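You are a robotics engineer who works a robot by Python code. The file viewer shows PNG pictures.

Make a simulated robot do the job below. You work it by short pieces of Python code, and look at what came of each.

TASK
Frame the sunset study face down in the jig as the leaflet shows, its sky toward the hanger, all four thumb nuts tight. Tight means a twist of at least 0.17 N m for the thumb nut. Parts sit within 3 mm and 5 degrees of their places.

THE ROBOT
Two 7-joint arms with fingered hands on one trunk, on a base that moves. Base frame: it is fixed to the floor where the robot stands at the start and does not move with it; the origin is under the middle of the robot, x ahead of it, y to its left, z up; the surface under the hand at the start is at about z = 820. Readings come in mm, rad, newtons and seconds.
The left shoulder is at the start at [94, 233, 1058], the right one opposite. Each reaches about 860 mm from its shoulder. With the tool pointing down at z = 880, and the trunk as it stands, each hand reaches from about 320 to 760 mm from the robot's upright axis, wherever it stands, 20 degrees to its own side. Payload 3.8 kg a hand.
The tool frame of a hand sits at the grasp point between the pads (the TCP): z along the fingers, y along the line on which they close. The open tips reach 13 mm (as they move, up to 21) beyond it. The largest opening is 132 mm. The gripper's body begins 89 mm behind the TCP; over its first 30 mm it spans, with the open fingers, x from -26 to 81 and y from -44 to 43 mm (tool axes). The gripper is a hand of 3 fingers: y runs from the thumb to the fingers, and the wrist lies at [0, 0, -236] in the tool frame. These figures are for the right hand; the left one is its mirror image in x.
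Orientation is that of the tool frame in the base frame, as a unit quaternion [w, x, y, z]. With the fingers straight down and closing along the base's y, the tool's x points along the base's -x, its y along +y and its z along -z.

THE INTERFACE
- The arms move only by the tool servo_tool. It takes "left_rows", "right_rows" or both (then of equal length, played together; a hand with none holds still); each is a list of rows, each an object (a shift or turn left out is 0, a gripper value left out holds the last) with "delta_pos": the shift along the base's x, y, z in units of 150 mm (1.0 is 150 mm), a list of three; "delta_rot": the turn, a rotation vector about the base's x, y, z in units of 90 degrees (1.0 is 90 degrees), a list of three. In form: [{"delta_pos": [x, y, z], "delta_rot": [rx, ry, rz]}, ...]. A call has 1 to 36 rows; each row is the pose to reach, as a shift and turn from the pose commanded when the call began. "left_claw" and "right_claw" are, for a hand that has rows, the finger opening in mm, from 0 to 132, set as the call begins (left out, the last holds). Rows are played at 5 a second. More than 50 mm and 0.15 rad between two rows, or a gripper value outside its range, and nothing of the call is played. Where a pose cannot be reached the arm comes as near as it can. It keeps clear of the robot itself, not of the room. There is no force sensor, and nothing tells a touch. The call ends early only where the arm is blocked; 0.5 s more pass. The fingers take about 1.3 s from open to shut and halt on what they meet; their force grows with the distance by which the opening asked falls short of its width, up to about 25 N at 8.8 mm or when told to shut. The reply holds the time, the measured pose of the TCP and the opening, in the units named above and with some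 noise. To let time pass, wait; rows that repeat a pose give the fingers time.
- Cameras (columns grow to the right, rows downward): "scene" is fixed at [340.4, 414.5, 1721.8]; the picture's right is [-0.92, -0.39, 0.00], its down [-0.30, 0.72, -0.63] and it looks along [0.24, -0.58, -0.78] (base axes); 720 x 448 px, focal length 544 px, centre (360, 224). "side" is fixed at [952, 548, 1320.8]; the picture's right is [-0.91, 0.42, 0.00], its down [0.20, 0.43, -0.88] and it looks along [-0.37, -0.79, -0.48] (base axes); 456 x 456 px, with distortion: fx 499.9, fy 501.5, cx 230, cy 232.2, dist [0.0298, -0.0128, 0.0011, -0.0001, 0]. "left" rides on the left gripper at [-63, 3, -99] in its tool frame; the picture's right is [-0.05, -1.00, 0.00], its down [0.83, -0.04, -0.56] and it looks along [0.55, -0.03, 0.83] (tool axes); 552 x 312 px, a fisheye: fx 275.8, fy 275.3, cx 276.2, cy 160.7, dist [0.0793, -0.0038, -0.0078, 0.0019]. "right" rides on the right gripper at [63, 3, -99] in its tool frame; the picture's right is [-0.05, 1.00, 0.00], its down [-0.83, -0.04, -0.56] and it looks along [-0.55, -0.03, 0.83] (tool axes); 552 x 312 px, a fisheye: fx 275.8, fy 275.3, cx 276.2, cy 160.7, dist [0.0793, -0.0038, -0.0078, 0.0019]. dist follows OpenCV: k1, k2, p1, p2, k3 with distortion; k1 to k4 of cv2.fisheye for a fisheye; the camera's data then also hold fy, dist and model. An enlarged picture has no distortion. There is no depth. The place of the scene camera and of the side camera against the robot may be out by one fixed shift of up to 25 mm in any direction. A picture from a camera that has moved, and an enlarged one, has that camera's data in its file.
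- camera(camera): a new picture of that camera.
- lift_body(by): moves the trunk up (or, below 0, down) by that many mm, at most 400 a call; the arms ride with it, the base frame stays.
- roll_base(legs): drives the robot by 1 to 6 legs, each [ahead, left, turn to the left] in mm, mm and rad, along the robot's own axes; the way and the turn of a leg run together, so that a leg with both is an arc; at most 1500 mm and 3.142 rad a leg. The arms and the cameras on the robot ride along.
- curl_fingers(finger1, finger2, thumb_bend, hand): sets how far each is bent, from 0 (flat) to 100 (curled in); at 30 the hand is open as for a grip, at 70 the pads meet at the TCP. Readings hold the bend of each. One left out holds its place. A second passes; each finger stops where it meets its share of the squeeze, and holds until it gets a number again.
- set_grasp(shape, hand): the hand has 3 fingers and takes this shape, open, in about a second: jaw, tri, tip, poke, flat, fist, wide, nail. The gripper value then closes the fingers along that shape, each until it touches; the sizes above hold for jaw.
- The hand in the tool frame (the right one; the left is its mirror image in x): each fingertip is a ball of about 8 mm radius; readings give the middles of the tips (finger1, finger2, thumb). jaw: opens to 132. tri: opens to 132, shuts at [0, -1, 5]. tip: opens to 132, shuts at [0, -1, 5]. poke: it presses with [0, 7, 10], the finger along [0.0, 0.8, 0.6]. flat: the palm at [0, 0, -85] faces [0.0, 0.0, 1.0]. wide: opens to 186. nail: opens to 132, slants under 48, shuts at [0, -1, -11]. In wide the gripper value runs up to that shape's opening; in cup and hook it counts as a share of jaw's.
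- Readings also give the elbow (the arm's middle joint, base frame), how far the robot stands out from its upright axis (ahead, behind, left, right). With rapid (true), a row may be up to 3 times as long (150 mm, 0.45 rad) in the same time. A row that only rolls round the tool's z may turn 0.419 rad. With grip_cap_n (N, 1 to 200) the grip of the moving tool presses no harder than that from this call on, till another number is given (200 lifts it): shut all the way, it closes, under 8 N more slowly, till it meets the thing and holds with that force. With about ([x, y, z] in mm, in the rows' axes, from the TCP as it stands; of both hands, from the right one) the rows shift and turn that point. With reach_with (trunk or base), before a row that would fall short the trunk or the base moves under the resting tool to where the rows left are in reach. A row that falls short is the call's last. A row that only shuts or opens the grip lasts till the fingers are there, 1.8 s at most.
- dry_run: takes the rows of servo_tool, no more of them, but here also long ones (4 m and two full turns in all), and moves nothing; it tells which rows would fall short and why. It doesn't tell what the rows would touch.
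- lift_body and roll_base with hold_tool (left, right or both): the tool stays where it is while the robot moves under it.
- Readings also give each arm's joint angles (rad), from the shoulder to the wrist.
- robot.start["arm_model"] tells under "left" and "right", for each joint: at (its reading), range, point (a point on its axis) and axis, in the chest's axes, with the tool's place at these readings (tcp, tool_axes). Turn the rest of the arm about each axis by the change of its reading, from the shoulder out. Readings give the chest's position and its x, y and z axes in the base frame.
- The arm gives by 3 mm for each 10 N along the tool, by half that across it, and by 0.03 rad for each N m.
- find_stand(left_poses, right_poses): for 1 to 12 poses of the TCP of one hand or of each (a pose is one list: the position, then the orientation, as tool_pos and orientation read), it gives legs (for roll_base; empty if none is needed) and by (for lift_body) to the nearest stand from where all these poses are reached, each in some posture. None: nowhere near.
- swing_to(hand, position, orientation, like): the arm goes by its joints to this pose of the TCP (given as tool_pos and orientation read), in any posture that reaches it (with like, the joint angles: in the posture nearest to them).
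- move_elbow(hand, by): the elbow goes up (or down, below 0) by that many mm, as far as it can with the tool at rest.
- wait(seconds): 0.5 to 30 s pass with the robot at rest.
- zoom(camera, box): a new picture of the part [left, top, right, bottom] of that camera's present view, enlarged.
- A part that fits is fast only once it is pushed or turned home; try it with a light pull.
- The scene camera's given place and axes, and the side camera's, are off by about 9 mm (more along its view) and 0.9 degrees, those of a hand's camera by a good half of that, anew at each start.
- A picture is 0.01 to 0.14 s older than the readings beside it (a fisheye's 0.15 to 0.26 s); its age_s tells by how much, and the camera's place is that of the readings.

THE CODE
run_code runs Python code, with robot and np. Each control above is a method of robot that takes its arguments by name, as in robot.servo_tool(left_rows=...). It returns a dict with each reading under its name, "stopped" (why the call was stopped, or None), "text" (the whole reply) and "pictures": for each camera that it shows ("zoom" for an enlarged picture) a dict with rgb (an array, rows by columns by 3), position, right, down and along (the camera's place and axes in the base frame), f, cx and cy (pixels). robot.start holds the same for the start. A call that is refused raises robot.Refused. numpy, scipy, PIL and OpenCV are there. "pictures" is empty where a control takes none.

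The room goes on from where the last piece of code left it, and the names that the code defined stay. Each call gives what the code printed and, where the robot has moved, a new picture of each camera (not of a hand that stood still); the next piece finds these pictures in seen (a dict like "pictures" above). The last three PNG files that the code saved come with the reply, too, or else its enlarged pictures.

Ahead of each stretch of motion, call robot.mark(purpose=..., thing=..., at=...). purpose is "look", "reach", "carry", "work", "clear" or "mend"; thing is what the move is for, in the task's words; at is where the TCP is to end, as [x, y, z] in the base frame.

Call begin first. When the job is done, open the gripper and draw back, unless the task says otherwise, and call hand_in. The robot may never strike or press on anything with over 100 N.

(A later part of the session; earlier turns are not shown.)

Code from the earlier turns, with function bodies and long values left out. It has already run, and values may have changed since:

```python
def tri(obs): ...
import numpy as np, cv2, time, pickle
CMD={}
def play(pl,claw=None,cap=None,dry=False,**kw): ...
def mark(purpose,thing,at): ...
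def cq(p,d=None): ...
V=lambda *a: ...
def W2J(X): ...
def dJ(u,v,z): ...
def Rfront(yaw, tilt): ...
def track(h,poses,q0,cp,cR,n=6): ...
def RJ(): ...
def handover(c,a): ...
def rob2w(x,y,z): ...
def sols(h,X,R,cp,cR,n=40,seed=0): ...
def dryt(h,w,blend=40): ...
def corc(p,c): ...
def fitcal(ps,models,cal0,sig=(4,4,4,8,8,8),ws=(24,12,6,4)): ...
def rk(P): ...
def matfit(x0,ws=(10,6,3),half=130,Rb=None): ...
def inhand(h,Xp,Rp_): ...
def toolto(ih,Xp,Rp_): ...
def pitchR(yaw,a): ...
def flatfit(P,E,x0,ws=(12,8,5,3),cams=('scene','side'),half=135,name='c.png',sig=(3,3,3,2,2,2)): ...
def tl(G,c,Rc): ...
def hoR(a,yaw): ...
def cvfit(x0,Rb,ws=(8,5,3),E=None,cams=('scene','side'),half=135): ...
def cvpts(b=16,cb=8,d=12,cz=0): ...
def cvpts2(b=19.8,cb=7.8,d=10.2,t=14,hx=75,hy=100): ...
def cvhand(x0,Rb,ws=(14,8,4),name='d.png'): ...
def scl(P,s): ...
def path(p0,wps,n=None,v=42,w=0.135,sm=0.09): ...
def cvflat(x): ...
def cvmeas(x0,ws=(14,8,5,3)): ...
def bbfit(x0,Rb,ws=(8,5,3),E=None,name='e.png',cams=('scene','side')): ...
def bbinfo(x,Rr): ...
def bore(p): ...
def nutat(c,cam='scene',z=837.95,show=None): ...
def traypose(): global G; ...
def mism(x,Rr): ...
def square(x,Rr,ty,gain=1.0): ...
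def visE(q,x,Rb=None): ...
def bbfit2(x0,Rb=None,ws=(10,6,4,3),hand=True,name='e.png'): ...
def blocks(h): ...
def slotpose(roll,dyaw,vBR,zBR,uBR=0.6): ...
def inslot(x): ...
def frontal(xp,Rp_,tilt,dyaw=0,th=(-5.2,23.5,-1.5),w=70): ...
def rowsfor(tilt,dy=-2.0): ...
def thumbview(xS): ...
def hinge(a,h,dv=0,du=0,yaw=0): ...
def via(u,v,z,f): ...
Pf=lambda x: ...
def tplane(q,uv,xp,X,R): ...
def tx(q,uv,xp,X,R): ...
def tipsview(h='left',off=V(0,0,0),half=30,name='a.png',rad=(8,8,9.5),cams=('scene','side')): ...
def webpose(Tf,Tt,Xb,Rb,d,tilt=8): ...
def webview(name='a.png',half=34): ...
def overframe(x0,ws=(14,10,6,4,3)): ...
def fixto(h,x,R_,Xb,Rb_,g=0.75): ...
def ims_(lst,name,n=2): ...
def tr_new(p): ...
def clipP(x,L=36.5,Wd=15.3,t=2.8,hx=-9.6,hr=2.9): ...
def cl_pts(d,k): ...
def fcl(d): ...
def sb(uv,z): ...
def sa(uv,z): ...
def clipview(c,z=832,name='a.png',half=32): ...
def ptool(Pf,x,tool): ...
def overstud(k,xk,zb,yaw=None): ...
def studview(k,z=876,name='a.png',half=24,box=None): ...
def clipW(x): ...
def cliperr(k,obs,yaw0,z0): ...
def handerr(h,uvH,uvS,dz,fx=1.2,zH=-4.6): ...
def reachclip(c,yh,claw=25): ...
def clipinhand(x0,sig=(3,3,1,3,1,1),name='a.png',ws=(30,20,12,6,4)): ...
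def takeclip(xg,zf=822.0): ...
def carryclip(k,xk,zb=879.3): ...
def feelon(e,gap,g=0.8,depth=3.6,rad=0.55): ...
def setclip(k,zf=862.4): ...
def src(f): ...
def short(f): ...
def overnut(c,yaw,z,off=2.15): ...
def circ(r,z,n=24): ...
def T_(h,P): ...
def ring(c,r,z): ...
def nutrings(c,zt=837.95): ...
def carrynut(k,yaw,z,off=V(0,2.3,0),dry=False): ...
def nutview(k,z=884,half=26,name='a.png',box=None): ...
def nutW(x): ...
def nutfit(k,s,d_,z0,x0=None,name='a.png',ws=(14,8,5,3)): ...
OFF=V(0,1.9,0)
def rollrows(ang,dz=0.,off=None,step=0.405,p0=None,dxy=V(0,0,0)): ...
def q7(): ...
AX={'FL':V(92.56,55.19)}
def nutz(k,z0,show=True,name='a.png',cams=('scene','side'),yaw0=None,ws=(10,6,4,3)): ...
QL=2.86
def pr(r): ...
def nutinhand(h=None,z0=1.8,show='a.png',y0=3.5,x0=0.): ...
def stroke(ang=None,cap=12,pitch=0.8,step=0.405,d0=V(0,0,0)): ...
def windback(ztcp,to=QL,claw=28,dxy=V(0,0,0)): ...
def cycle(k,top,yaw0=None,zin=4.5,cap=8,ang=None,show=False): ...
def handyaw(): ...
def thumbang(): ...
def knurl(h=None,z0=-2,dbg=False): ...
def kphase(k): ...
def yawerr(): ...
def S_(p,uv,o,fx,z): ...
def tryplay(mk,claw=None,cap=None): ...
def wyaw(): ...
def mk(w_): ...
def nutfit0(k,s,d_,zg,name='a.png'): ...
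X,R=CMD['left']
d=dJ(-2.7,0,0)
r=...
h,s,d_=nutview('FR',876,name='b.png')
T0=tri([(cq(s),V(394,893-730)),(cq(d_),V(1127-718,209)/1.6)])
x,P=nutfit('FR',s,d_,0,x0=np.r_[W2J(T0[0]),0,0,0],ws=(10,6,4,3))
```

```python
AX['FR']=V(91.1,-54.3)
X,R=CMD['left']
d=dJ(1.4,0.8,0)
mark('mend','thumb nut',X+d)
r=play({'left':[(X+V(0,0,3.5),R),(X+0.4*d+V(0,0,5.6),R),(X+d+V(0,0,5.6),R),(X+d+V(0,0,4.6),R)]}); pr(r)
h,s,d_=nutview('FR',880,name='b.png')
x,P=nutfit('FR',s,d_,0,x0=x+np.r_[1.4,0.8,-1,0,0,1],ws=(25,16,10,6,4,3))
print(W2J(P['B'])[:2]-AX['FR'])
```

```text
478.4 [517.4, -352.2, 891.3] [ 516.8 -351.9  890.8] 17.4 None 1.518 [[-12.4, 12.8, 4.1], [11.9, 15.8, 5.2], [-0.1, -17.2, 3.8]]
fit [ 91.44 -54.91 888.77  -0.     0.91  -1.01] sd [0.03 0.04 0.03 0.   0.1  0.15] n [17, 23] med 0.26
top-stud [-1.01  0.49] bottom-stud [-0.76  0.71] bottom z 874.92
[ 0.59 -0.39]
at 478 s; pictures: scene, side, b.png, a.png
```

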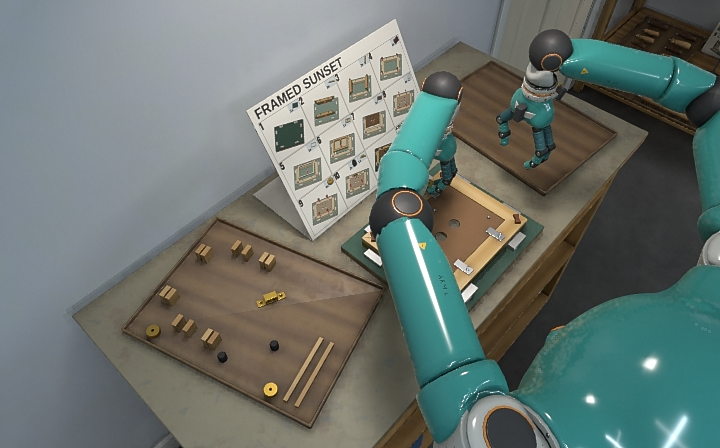

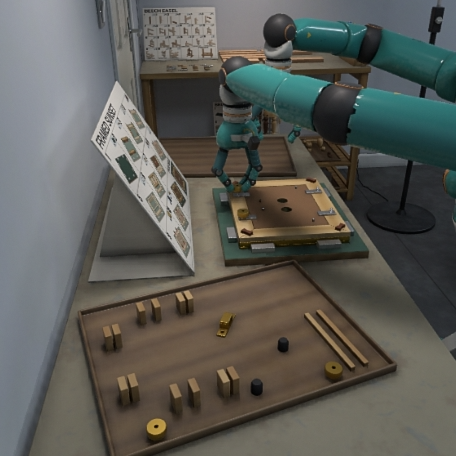

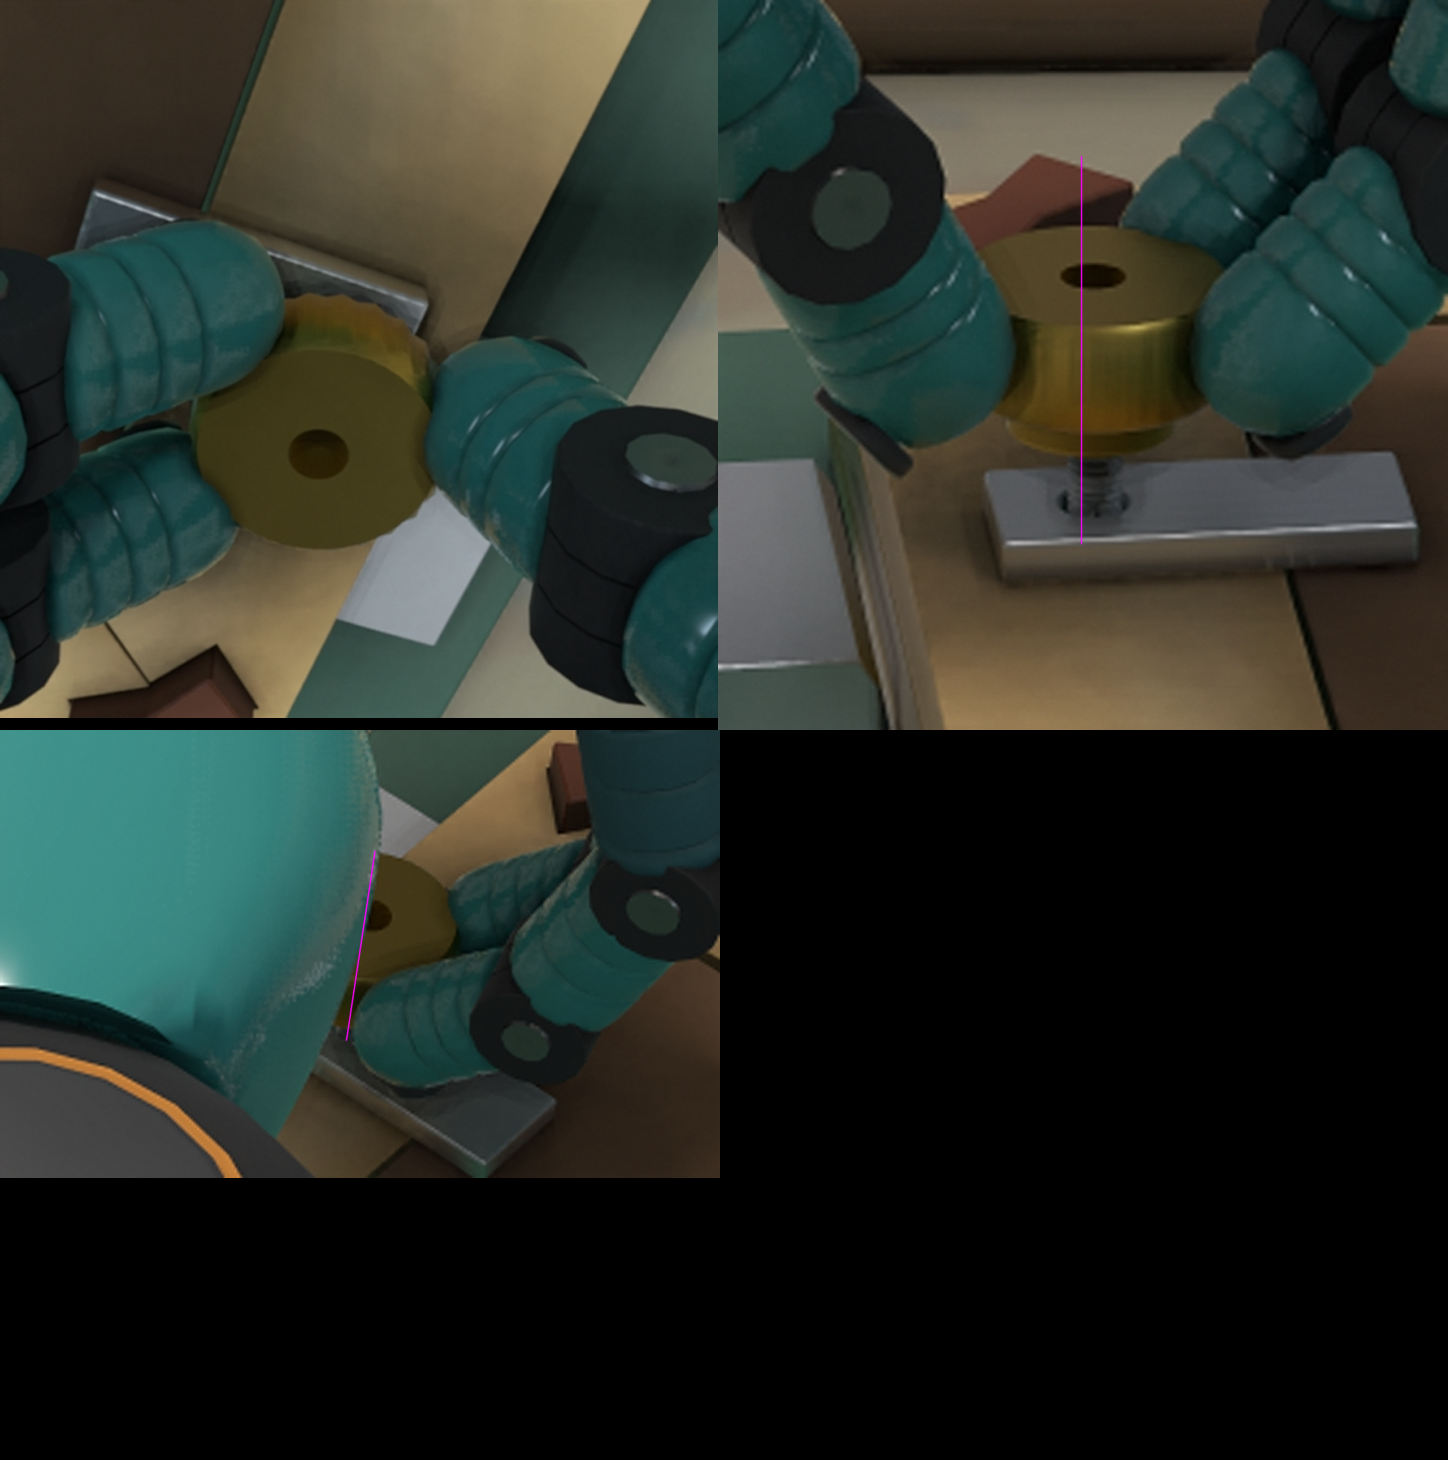

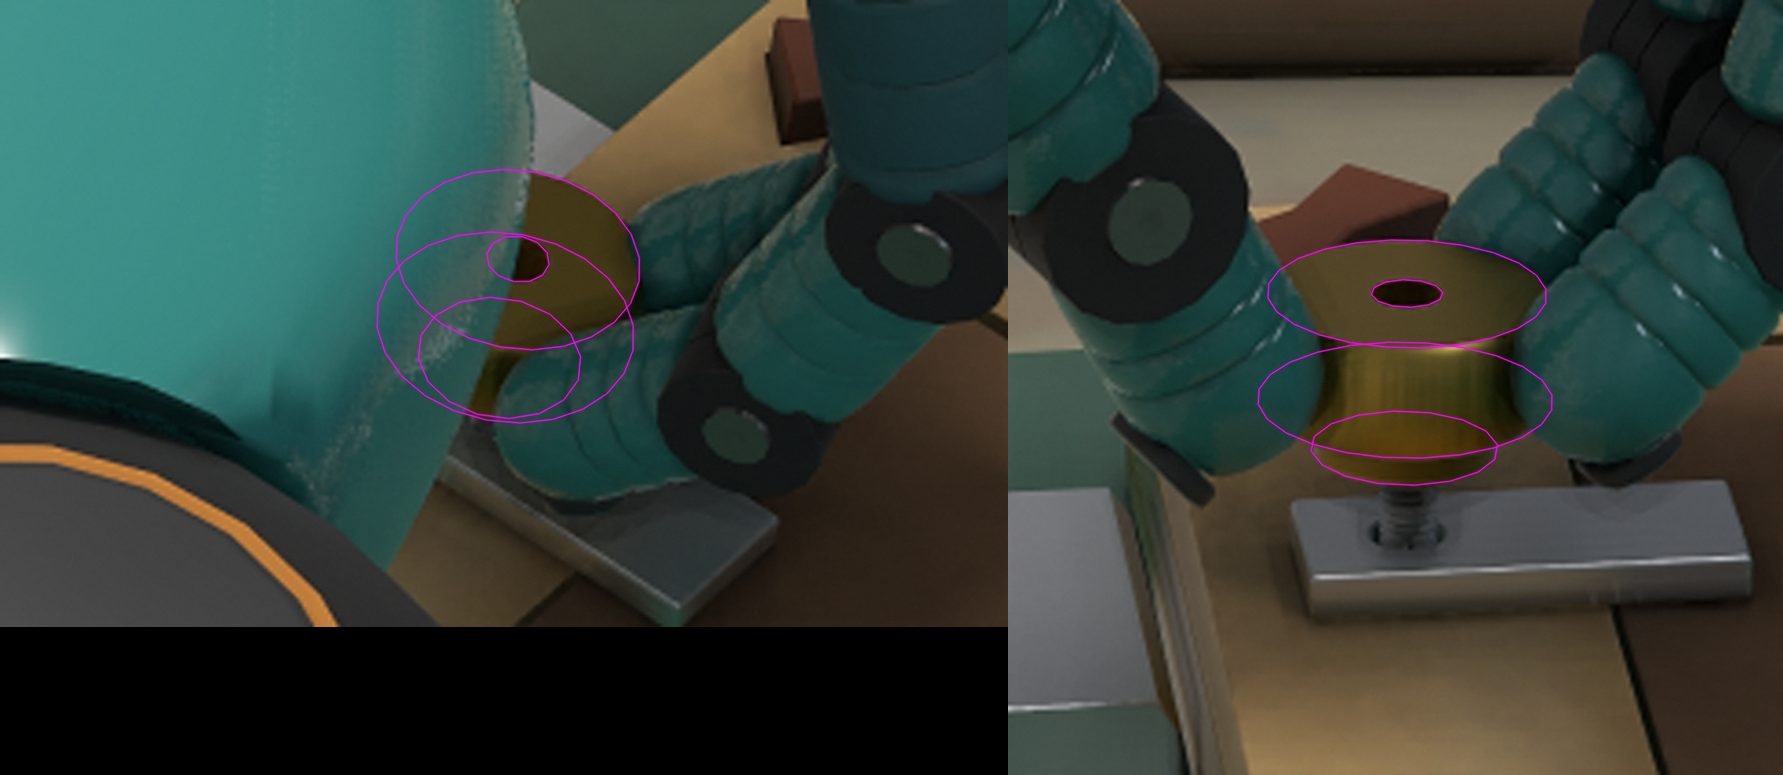

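```python
X,R=CMD['left']
mark('carry','thumb nut',X+V(0,0,-6))
r=play({'left':[(X+V(0,0,-dz),R) for dz in (2.2,4.3,5.9)]}); pr(r)
h,s,d_=nutview('FR',876,name='b.png')
x,P=nutfit('FR',s,d_,0,x0=np.r_[91.2,-54.5,883.8,0,0,0],ws=(20,14,8,5,3))
xh=nutinhand(h,1.0,None,x0=3)
```

```text
479.2 [517.1, -352.9, 886.1] [ 516.8 -351.9  884.9] 17.3 None 1.52 [[-12.4, 12.8, 4.1], [11.9, 15.8, 5.2], [-0.1, -17.2, 3.8]]
fit [ 91.55 -55.34 883.78   0.     0.17  -0.33] sd [0.03 0.04 0.03 0.   0.1  0.18] n [17, 21] med 0.25
top-stud [-0.9   0.06] bottom-stud [-0.82  0.1 ] bottom z 869.93
in hand [3.34 2.8  1.02]
at 479 s; pictures: scene, left, side, b.png, a.png
```

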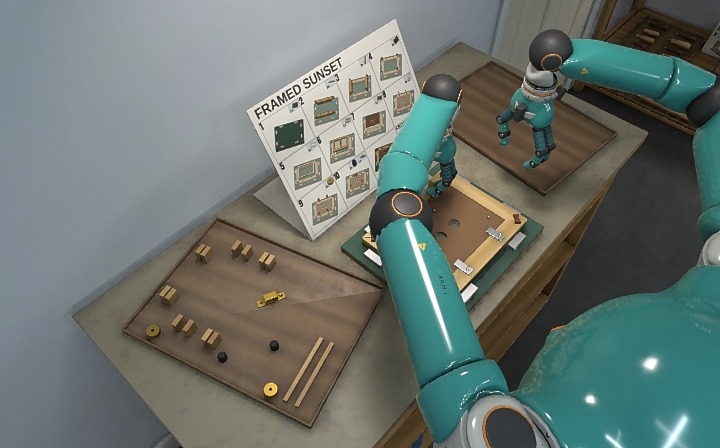

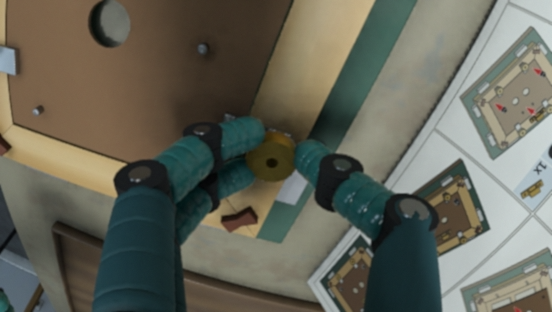

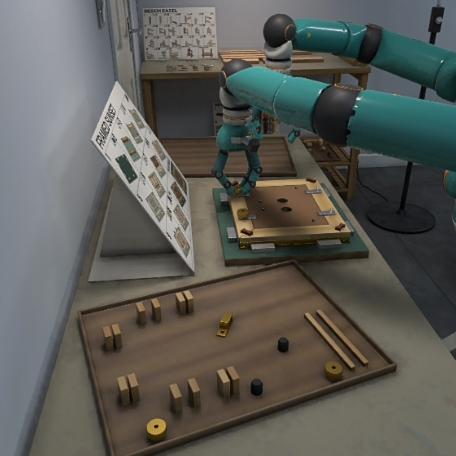

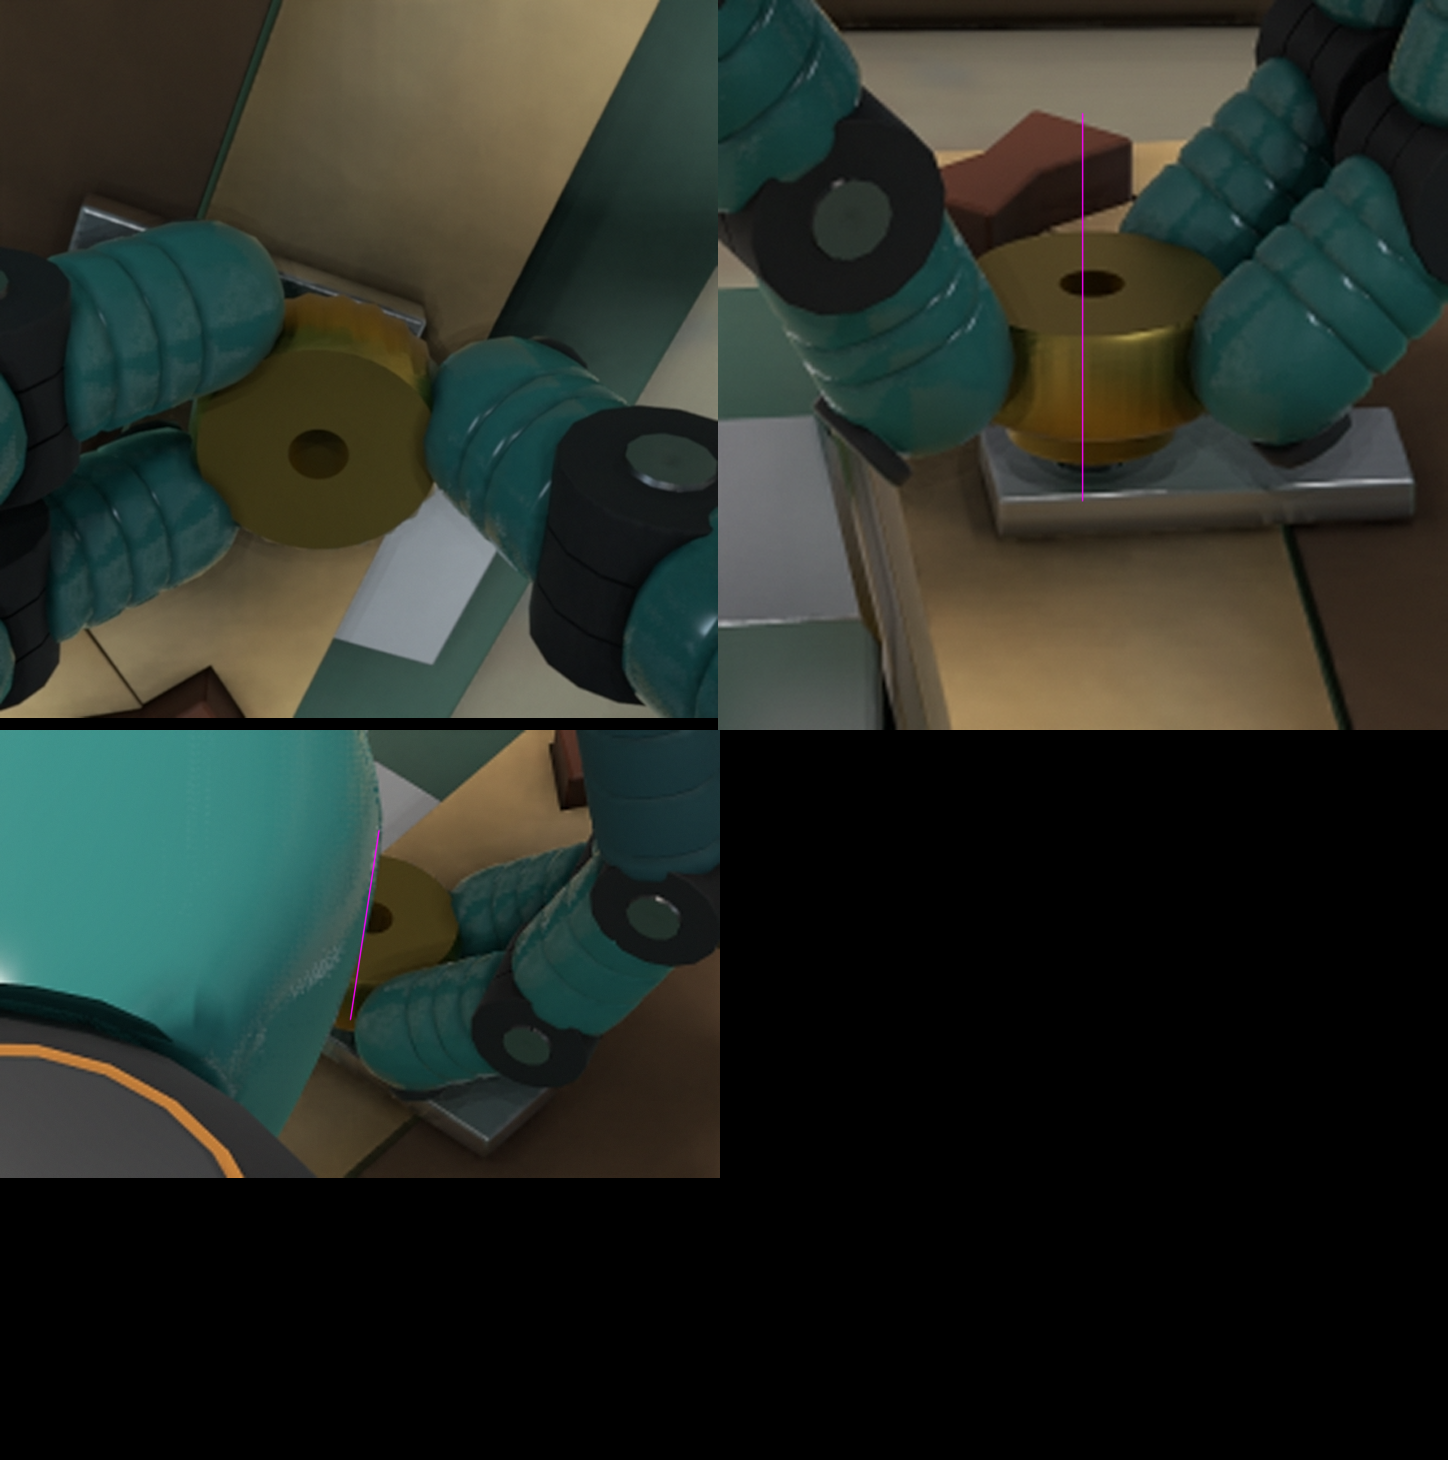

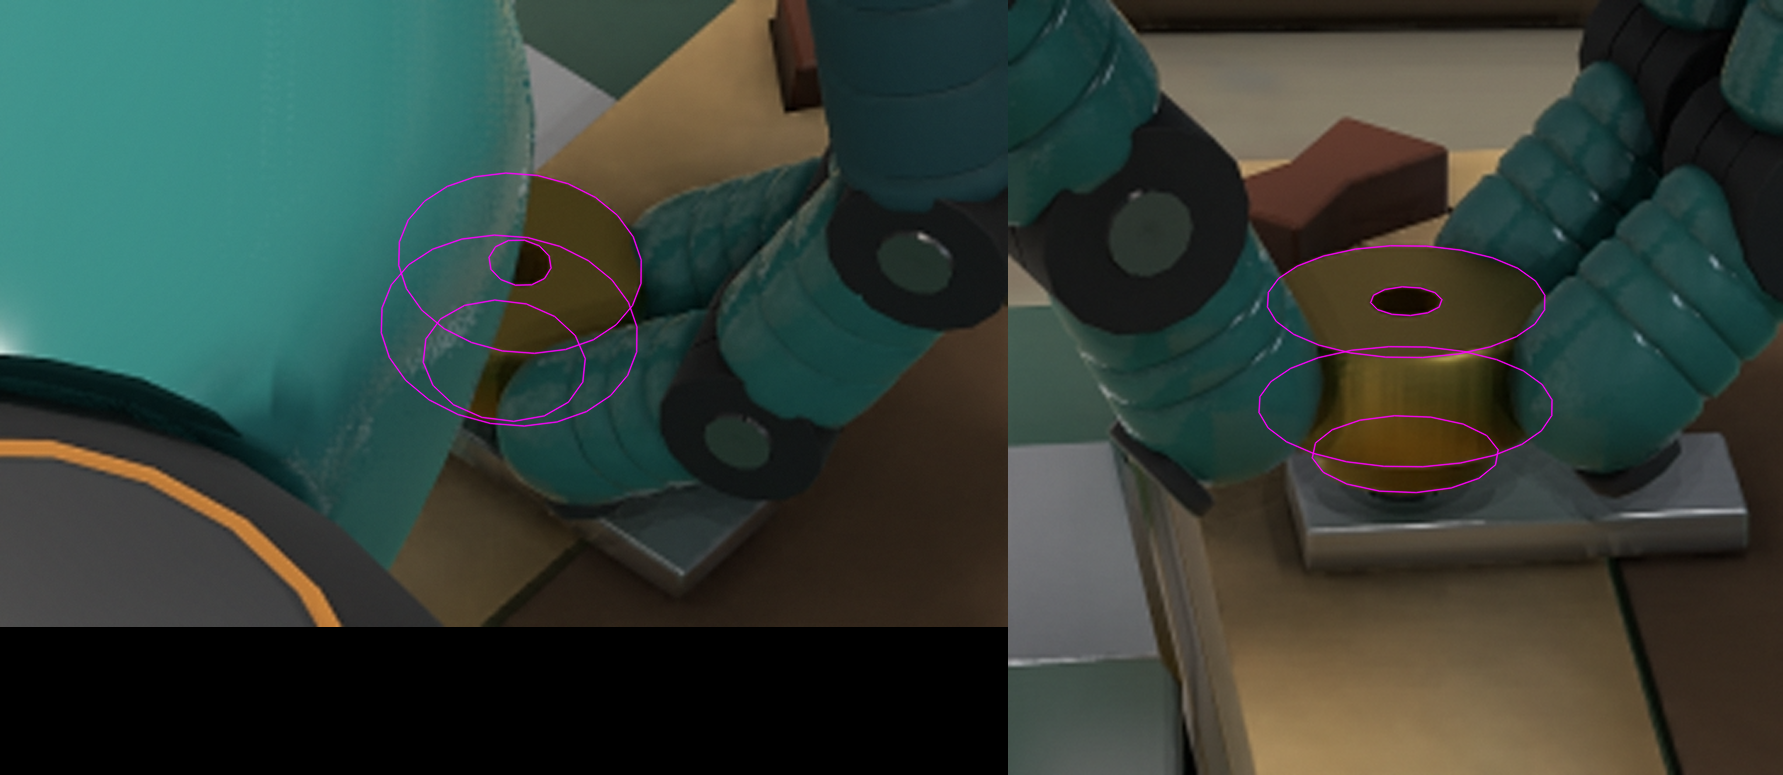

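```python
AX['FR']=V(91.55,-55.3)
def firststroke(off1):
    for st in (0.405,0.3,0.14):
        rows=rollrows(q7()+QL,dz=0.2,off=off1,step=st)
        try:
            mark('work','thumb nut',rows[-1][0]); r=play({'left':rows}); print('step',st); return r
        except robot.Refused as ex: print('REFUSED',ex)
off1=V(2.8,1.1,0)
r=firststroke(off1); pr(r)
xh=nutinhand(None,1.0,None,x0=3)
X,R=CMD['left']
r=windback(883.3+3.6,dxy=R@(off1-OFF)); pr(r)
xh=nutinhand(None,3,'a.png')
xn,xc=nutz('FR',883.3,name='b.png')
```

```text
step 0.405
482.0 [512.4, -354.6, 885.2] [ 512.6 -354.4  885.1] 17.3 None -2.854 [[-12.4, 12.8, 4.1], [11.9, 15.8, 5.2], [-0.1, -17.2, 3.8]]
in hand [3.2  2.95 0.49]
486.5 [516.7, -353.4, 886.2] [ 516.2 -352.8  886.9] 29.1 None 2.854 [[-12.1, 22.4, 4.6], [11.7, 21.6, 5.1], [-0.3, -23.6, 4.2]]
in hand [0.33 3.84 1.39]
FR nut [ 91.38 -55.31 883.21] gap 3.01 [20, 14] clip [ 81.68 -56.22 866.21 179.67] [4, 4]
at 487 s; pictures: scene, left, side, a.png, b.png
```

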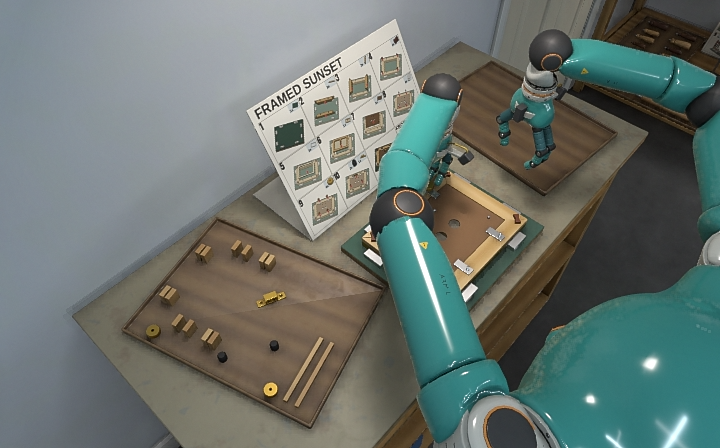

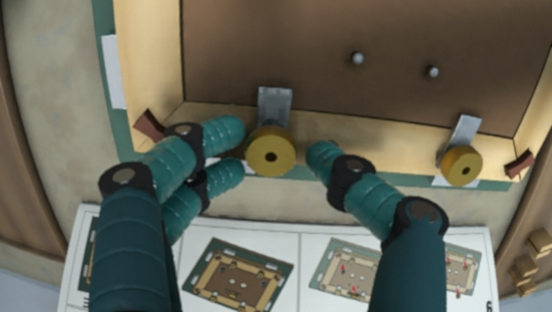

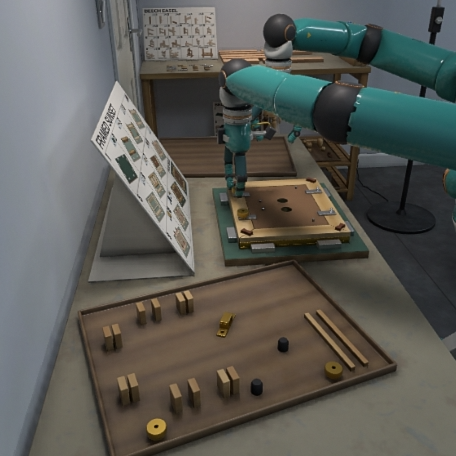

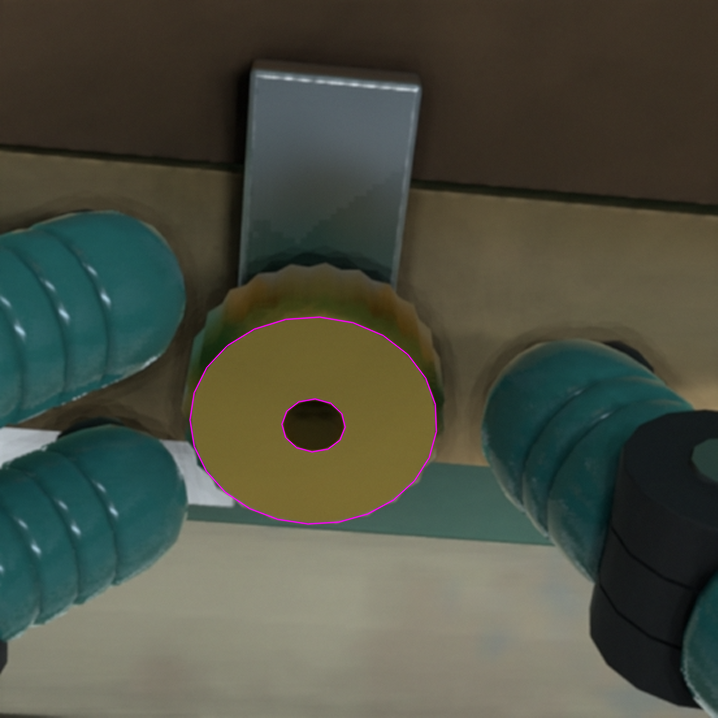

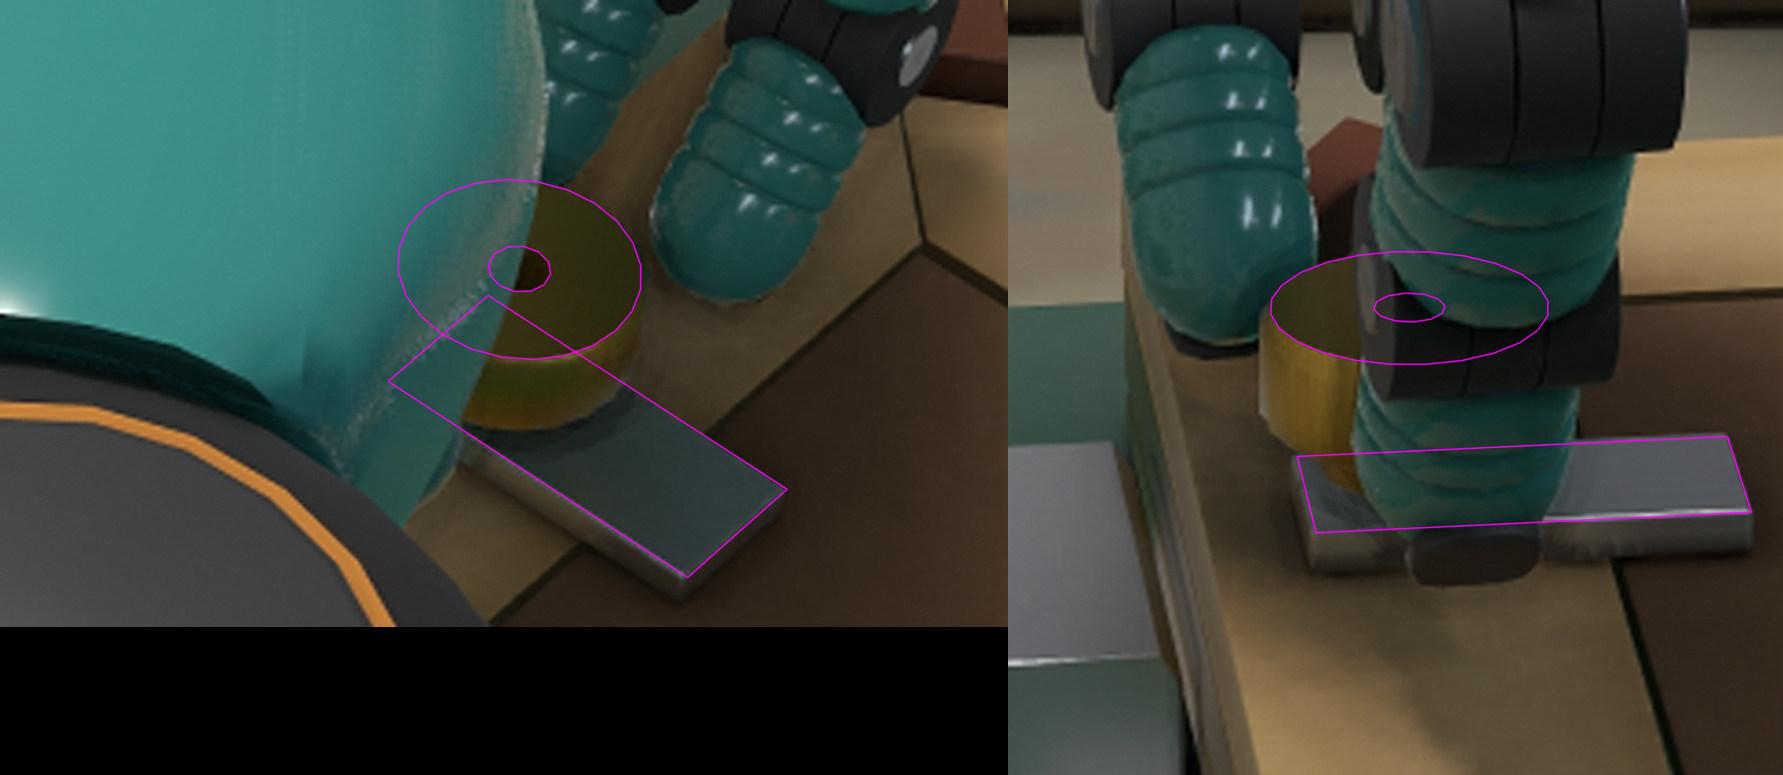

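```python
ZSEAT=880.72
def runstroke(k,xh,top,zin,cap=10,back=QL,zback=0.3):
    X,R=CMD['left']
    d0=V(0,0,np.clip(0.75*(zin-xh[2]),-2,2.5))+R@V(0.6*(xh[0]-0.5),0.6*(xh[1]-3.7),0)
    r=stroke(None,cap=cap,pitch=0.8,d0=d0); pr(r)
    xg=nutinhand(None,zin-1,None)
    r=windback(CMD['left'][0][2]+zback,to=back); 
    xh=nutinhand(None,zin,None)
    xn,xc=nutz(k,top-0.72,name='b.png')
    AX[k]=0.5*(AX[k]+xn[:2])
    return xh,xn,xc
def clipdev(k,xc): return (xc[3]-(180 if k[0]=='F' else 0)+180)%360-180
for zin in (2.0,2.6):
    xh,xn,xc=runstroke('FR',xh,xn[2],zin)
    if abs(clipdev('FR',xc))>3: break
```

```text
491.2 [515.4, -353.0, 885.8] [ 515.  -352.9  886.6] 16.5 None -2.852 [[-12.1, 15.6, 5.9], [11.6, 15.9, 4.8], [-0.1, -17.9, 3.3]]
in hand [0.56 3.04 2.27]
in hand [1.24 4.29 3.13]
FR nut [ 91.92 -55.54 882.51] gap 2.31 [15, 13] clip [ 82.25 -56.51 866.23 179.97] [4, 4]
501.0 [513.3, -352.4, 885.5] [ 515.3 -353.3  885.8] 15.9 None -2.845 [[-12.1, 16.9, 5.3], [11.9, 16.6, 5.4], [-0.1, -15.5, 4.0]]
in hand [1.   4.07 2.  ]
in hand [0.07 3.07 1.79]
FR nut [ 91.42 -55.78 881.81] gap 1.61 [13, 10] clip [ 81.73 -56.72 866.28 180.32] [3, 4]
at 506 s; pictures: scene, side, b.png
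```

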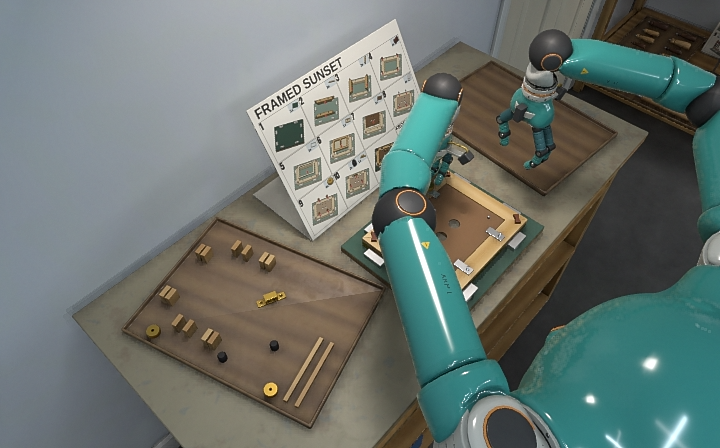

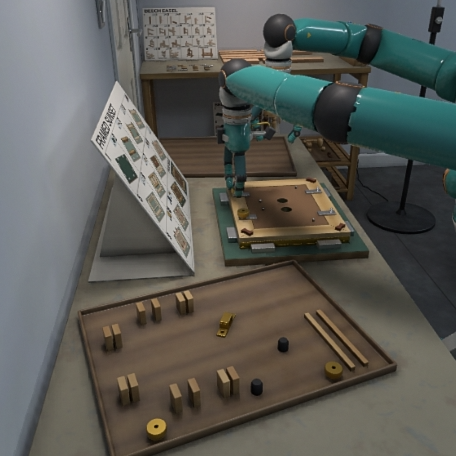

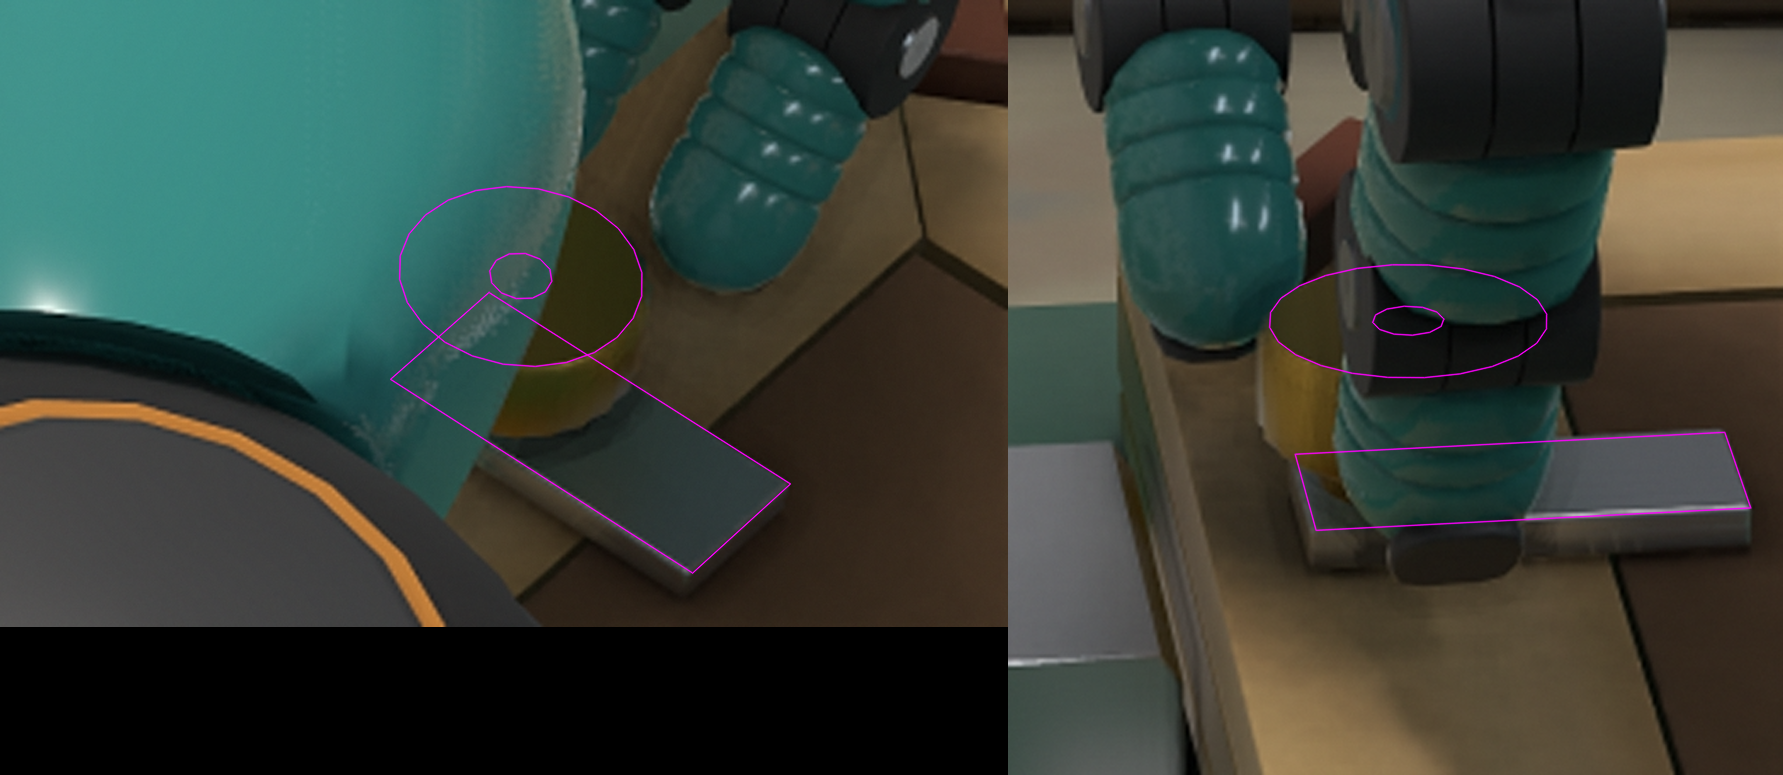

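```python
xh,xn,xc=runstroke('FR',xh,xn[2],3.0,zback=0.5)
print(thumbang())
```

```text
510.0 [515.0, -353.2, 886.1] [ 515.1 -352.9  886.3] 16.8 None -2.843 [[-12.9, 16.7, 4.4], [11.7, 14.8, 5.7], [0.0, -16.9, 4.4]]
in hand [-0.37  3.89  2.34]
in hand [0.16 3.98 4.5 ]
FR nut [ 91.67 -55.93 881.04] gap 0.84 [16, 13] clip [ 81.99 -56.91 866.26 179.85] [4, 4]
93.97249989450532
at 515 s; pictures: scene, side, b.png
```

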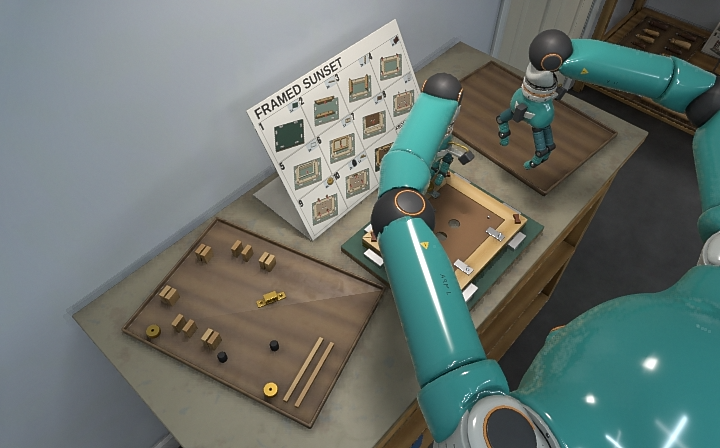

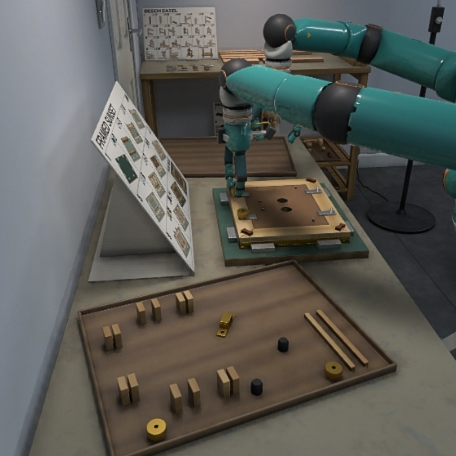

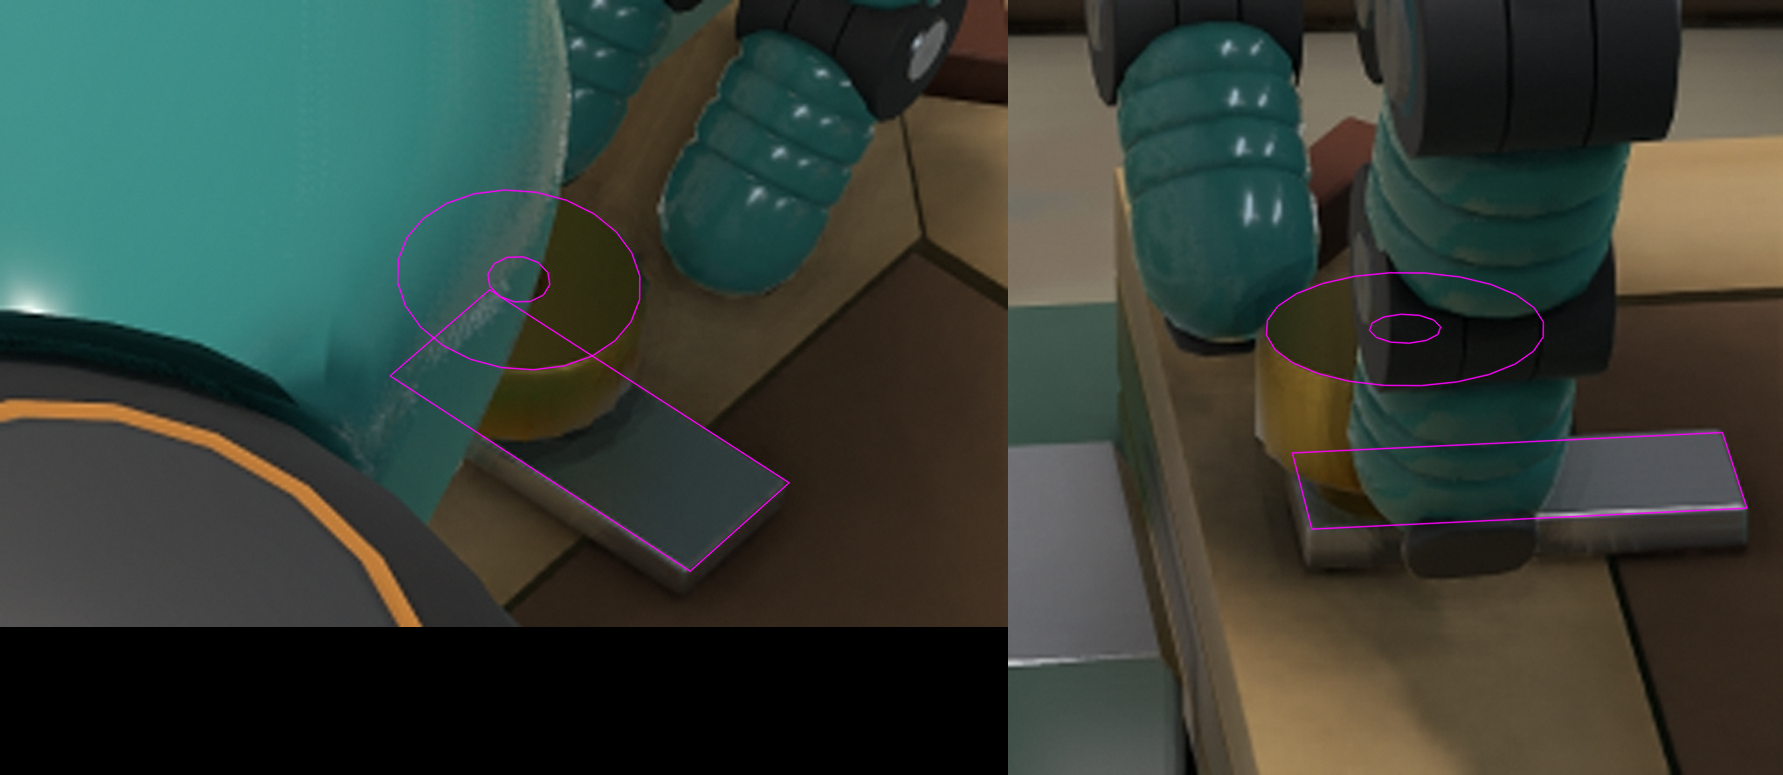

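```python
def tighten(k,xh,first=150,zin=1.6,stop=215,stepdeg=22.5,lim=0.0125):
    X,R=CMD['left']
    d0=V(0,0,np.clip(0.75*(zin-xh[2]),-3,2.5))+R@V(0.6*(xh[0]-0.5),0.6*(xh[1]-3.7),0)
    X=X+d0
    rows=rollrows(np.radians(first),dz=-0.3,step=0.35,p0=(X,R))
    r=play({'left':[(X,R),(X,R)]+rows},{'left':0},cap=200); pr(r)
    kk=knurl(z0=1); print('thumb',round(thumbang()),'lag',yawerr()[2],np.round(kk[0][:3],2),kphase(kk))
    return kk
def more(deg,step=0.16):
    qa=q7(); r=play({'left':rollrows(np.radians(deg),step=step,dz=-0.05)})
    kk=knurl(z0=1); print('thumb',round(thumbang()),'lag',float(yawerr()[2]),'q7 short',round(np.radians(deg)-(qa-q7()),4),np.round(kk[0][:3],2),kphase(kk),r['left_grip_width'],r['stopped'])
    return kk
kk=tighten('FR',xh,first=150)
print(float(yawerr()[2]))
xn,xc=nutz('FR',880.7,name='b.png')
```

```text
517.4 [515.8, -357.1, 883.0] [ 515.9 -356.6  884.3] 16.0 None 0.208 [[-13.1, 15.5, 5.4], [12.2, 14.4, 4.4], [-0.8, -15.9, 4.2]]
thumb 304 lag -0.0032 [0.79 3.57 1.84] (np.float64(13.0), np.float64(1.43))
-0.0032
FR nut [ 91.46 -55.07 881.02] gap 0.82 [5, 13] clip [ 81.73 -56.01 866.24 179.57] [3, 3]
at 517 s; pictures: scene, left, side, b.png
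```

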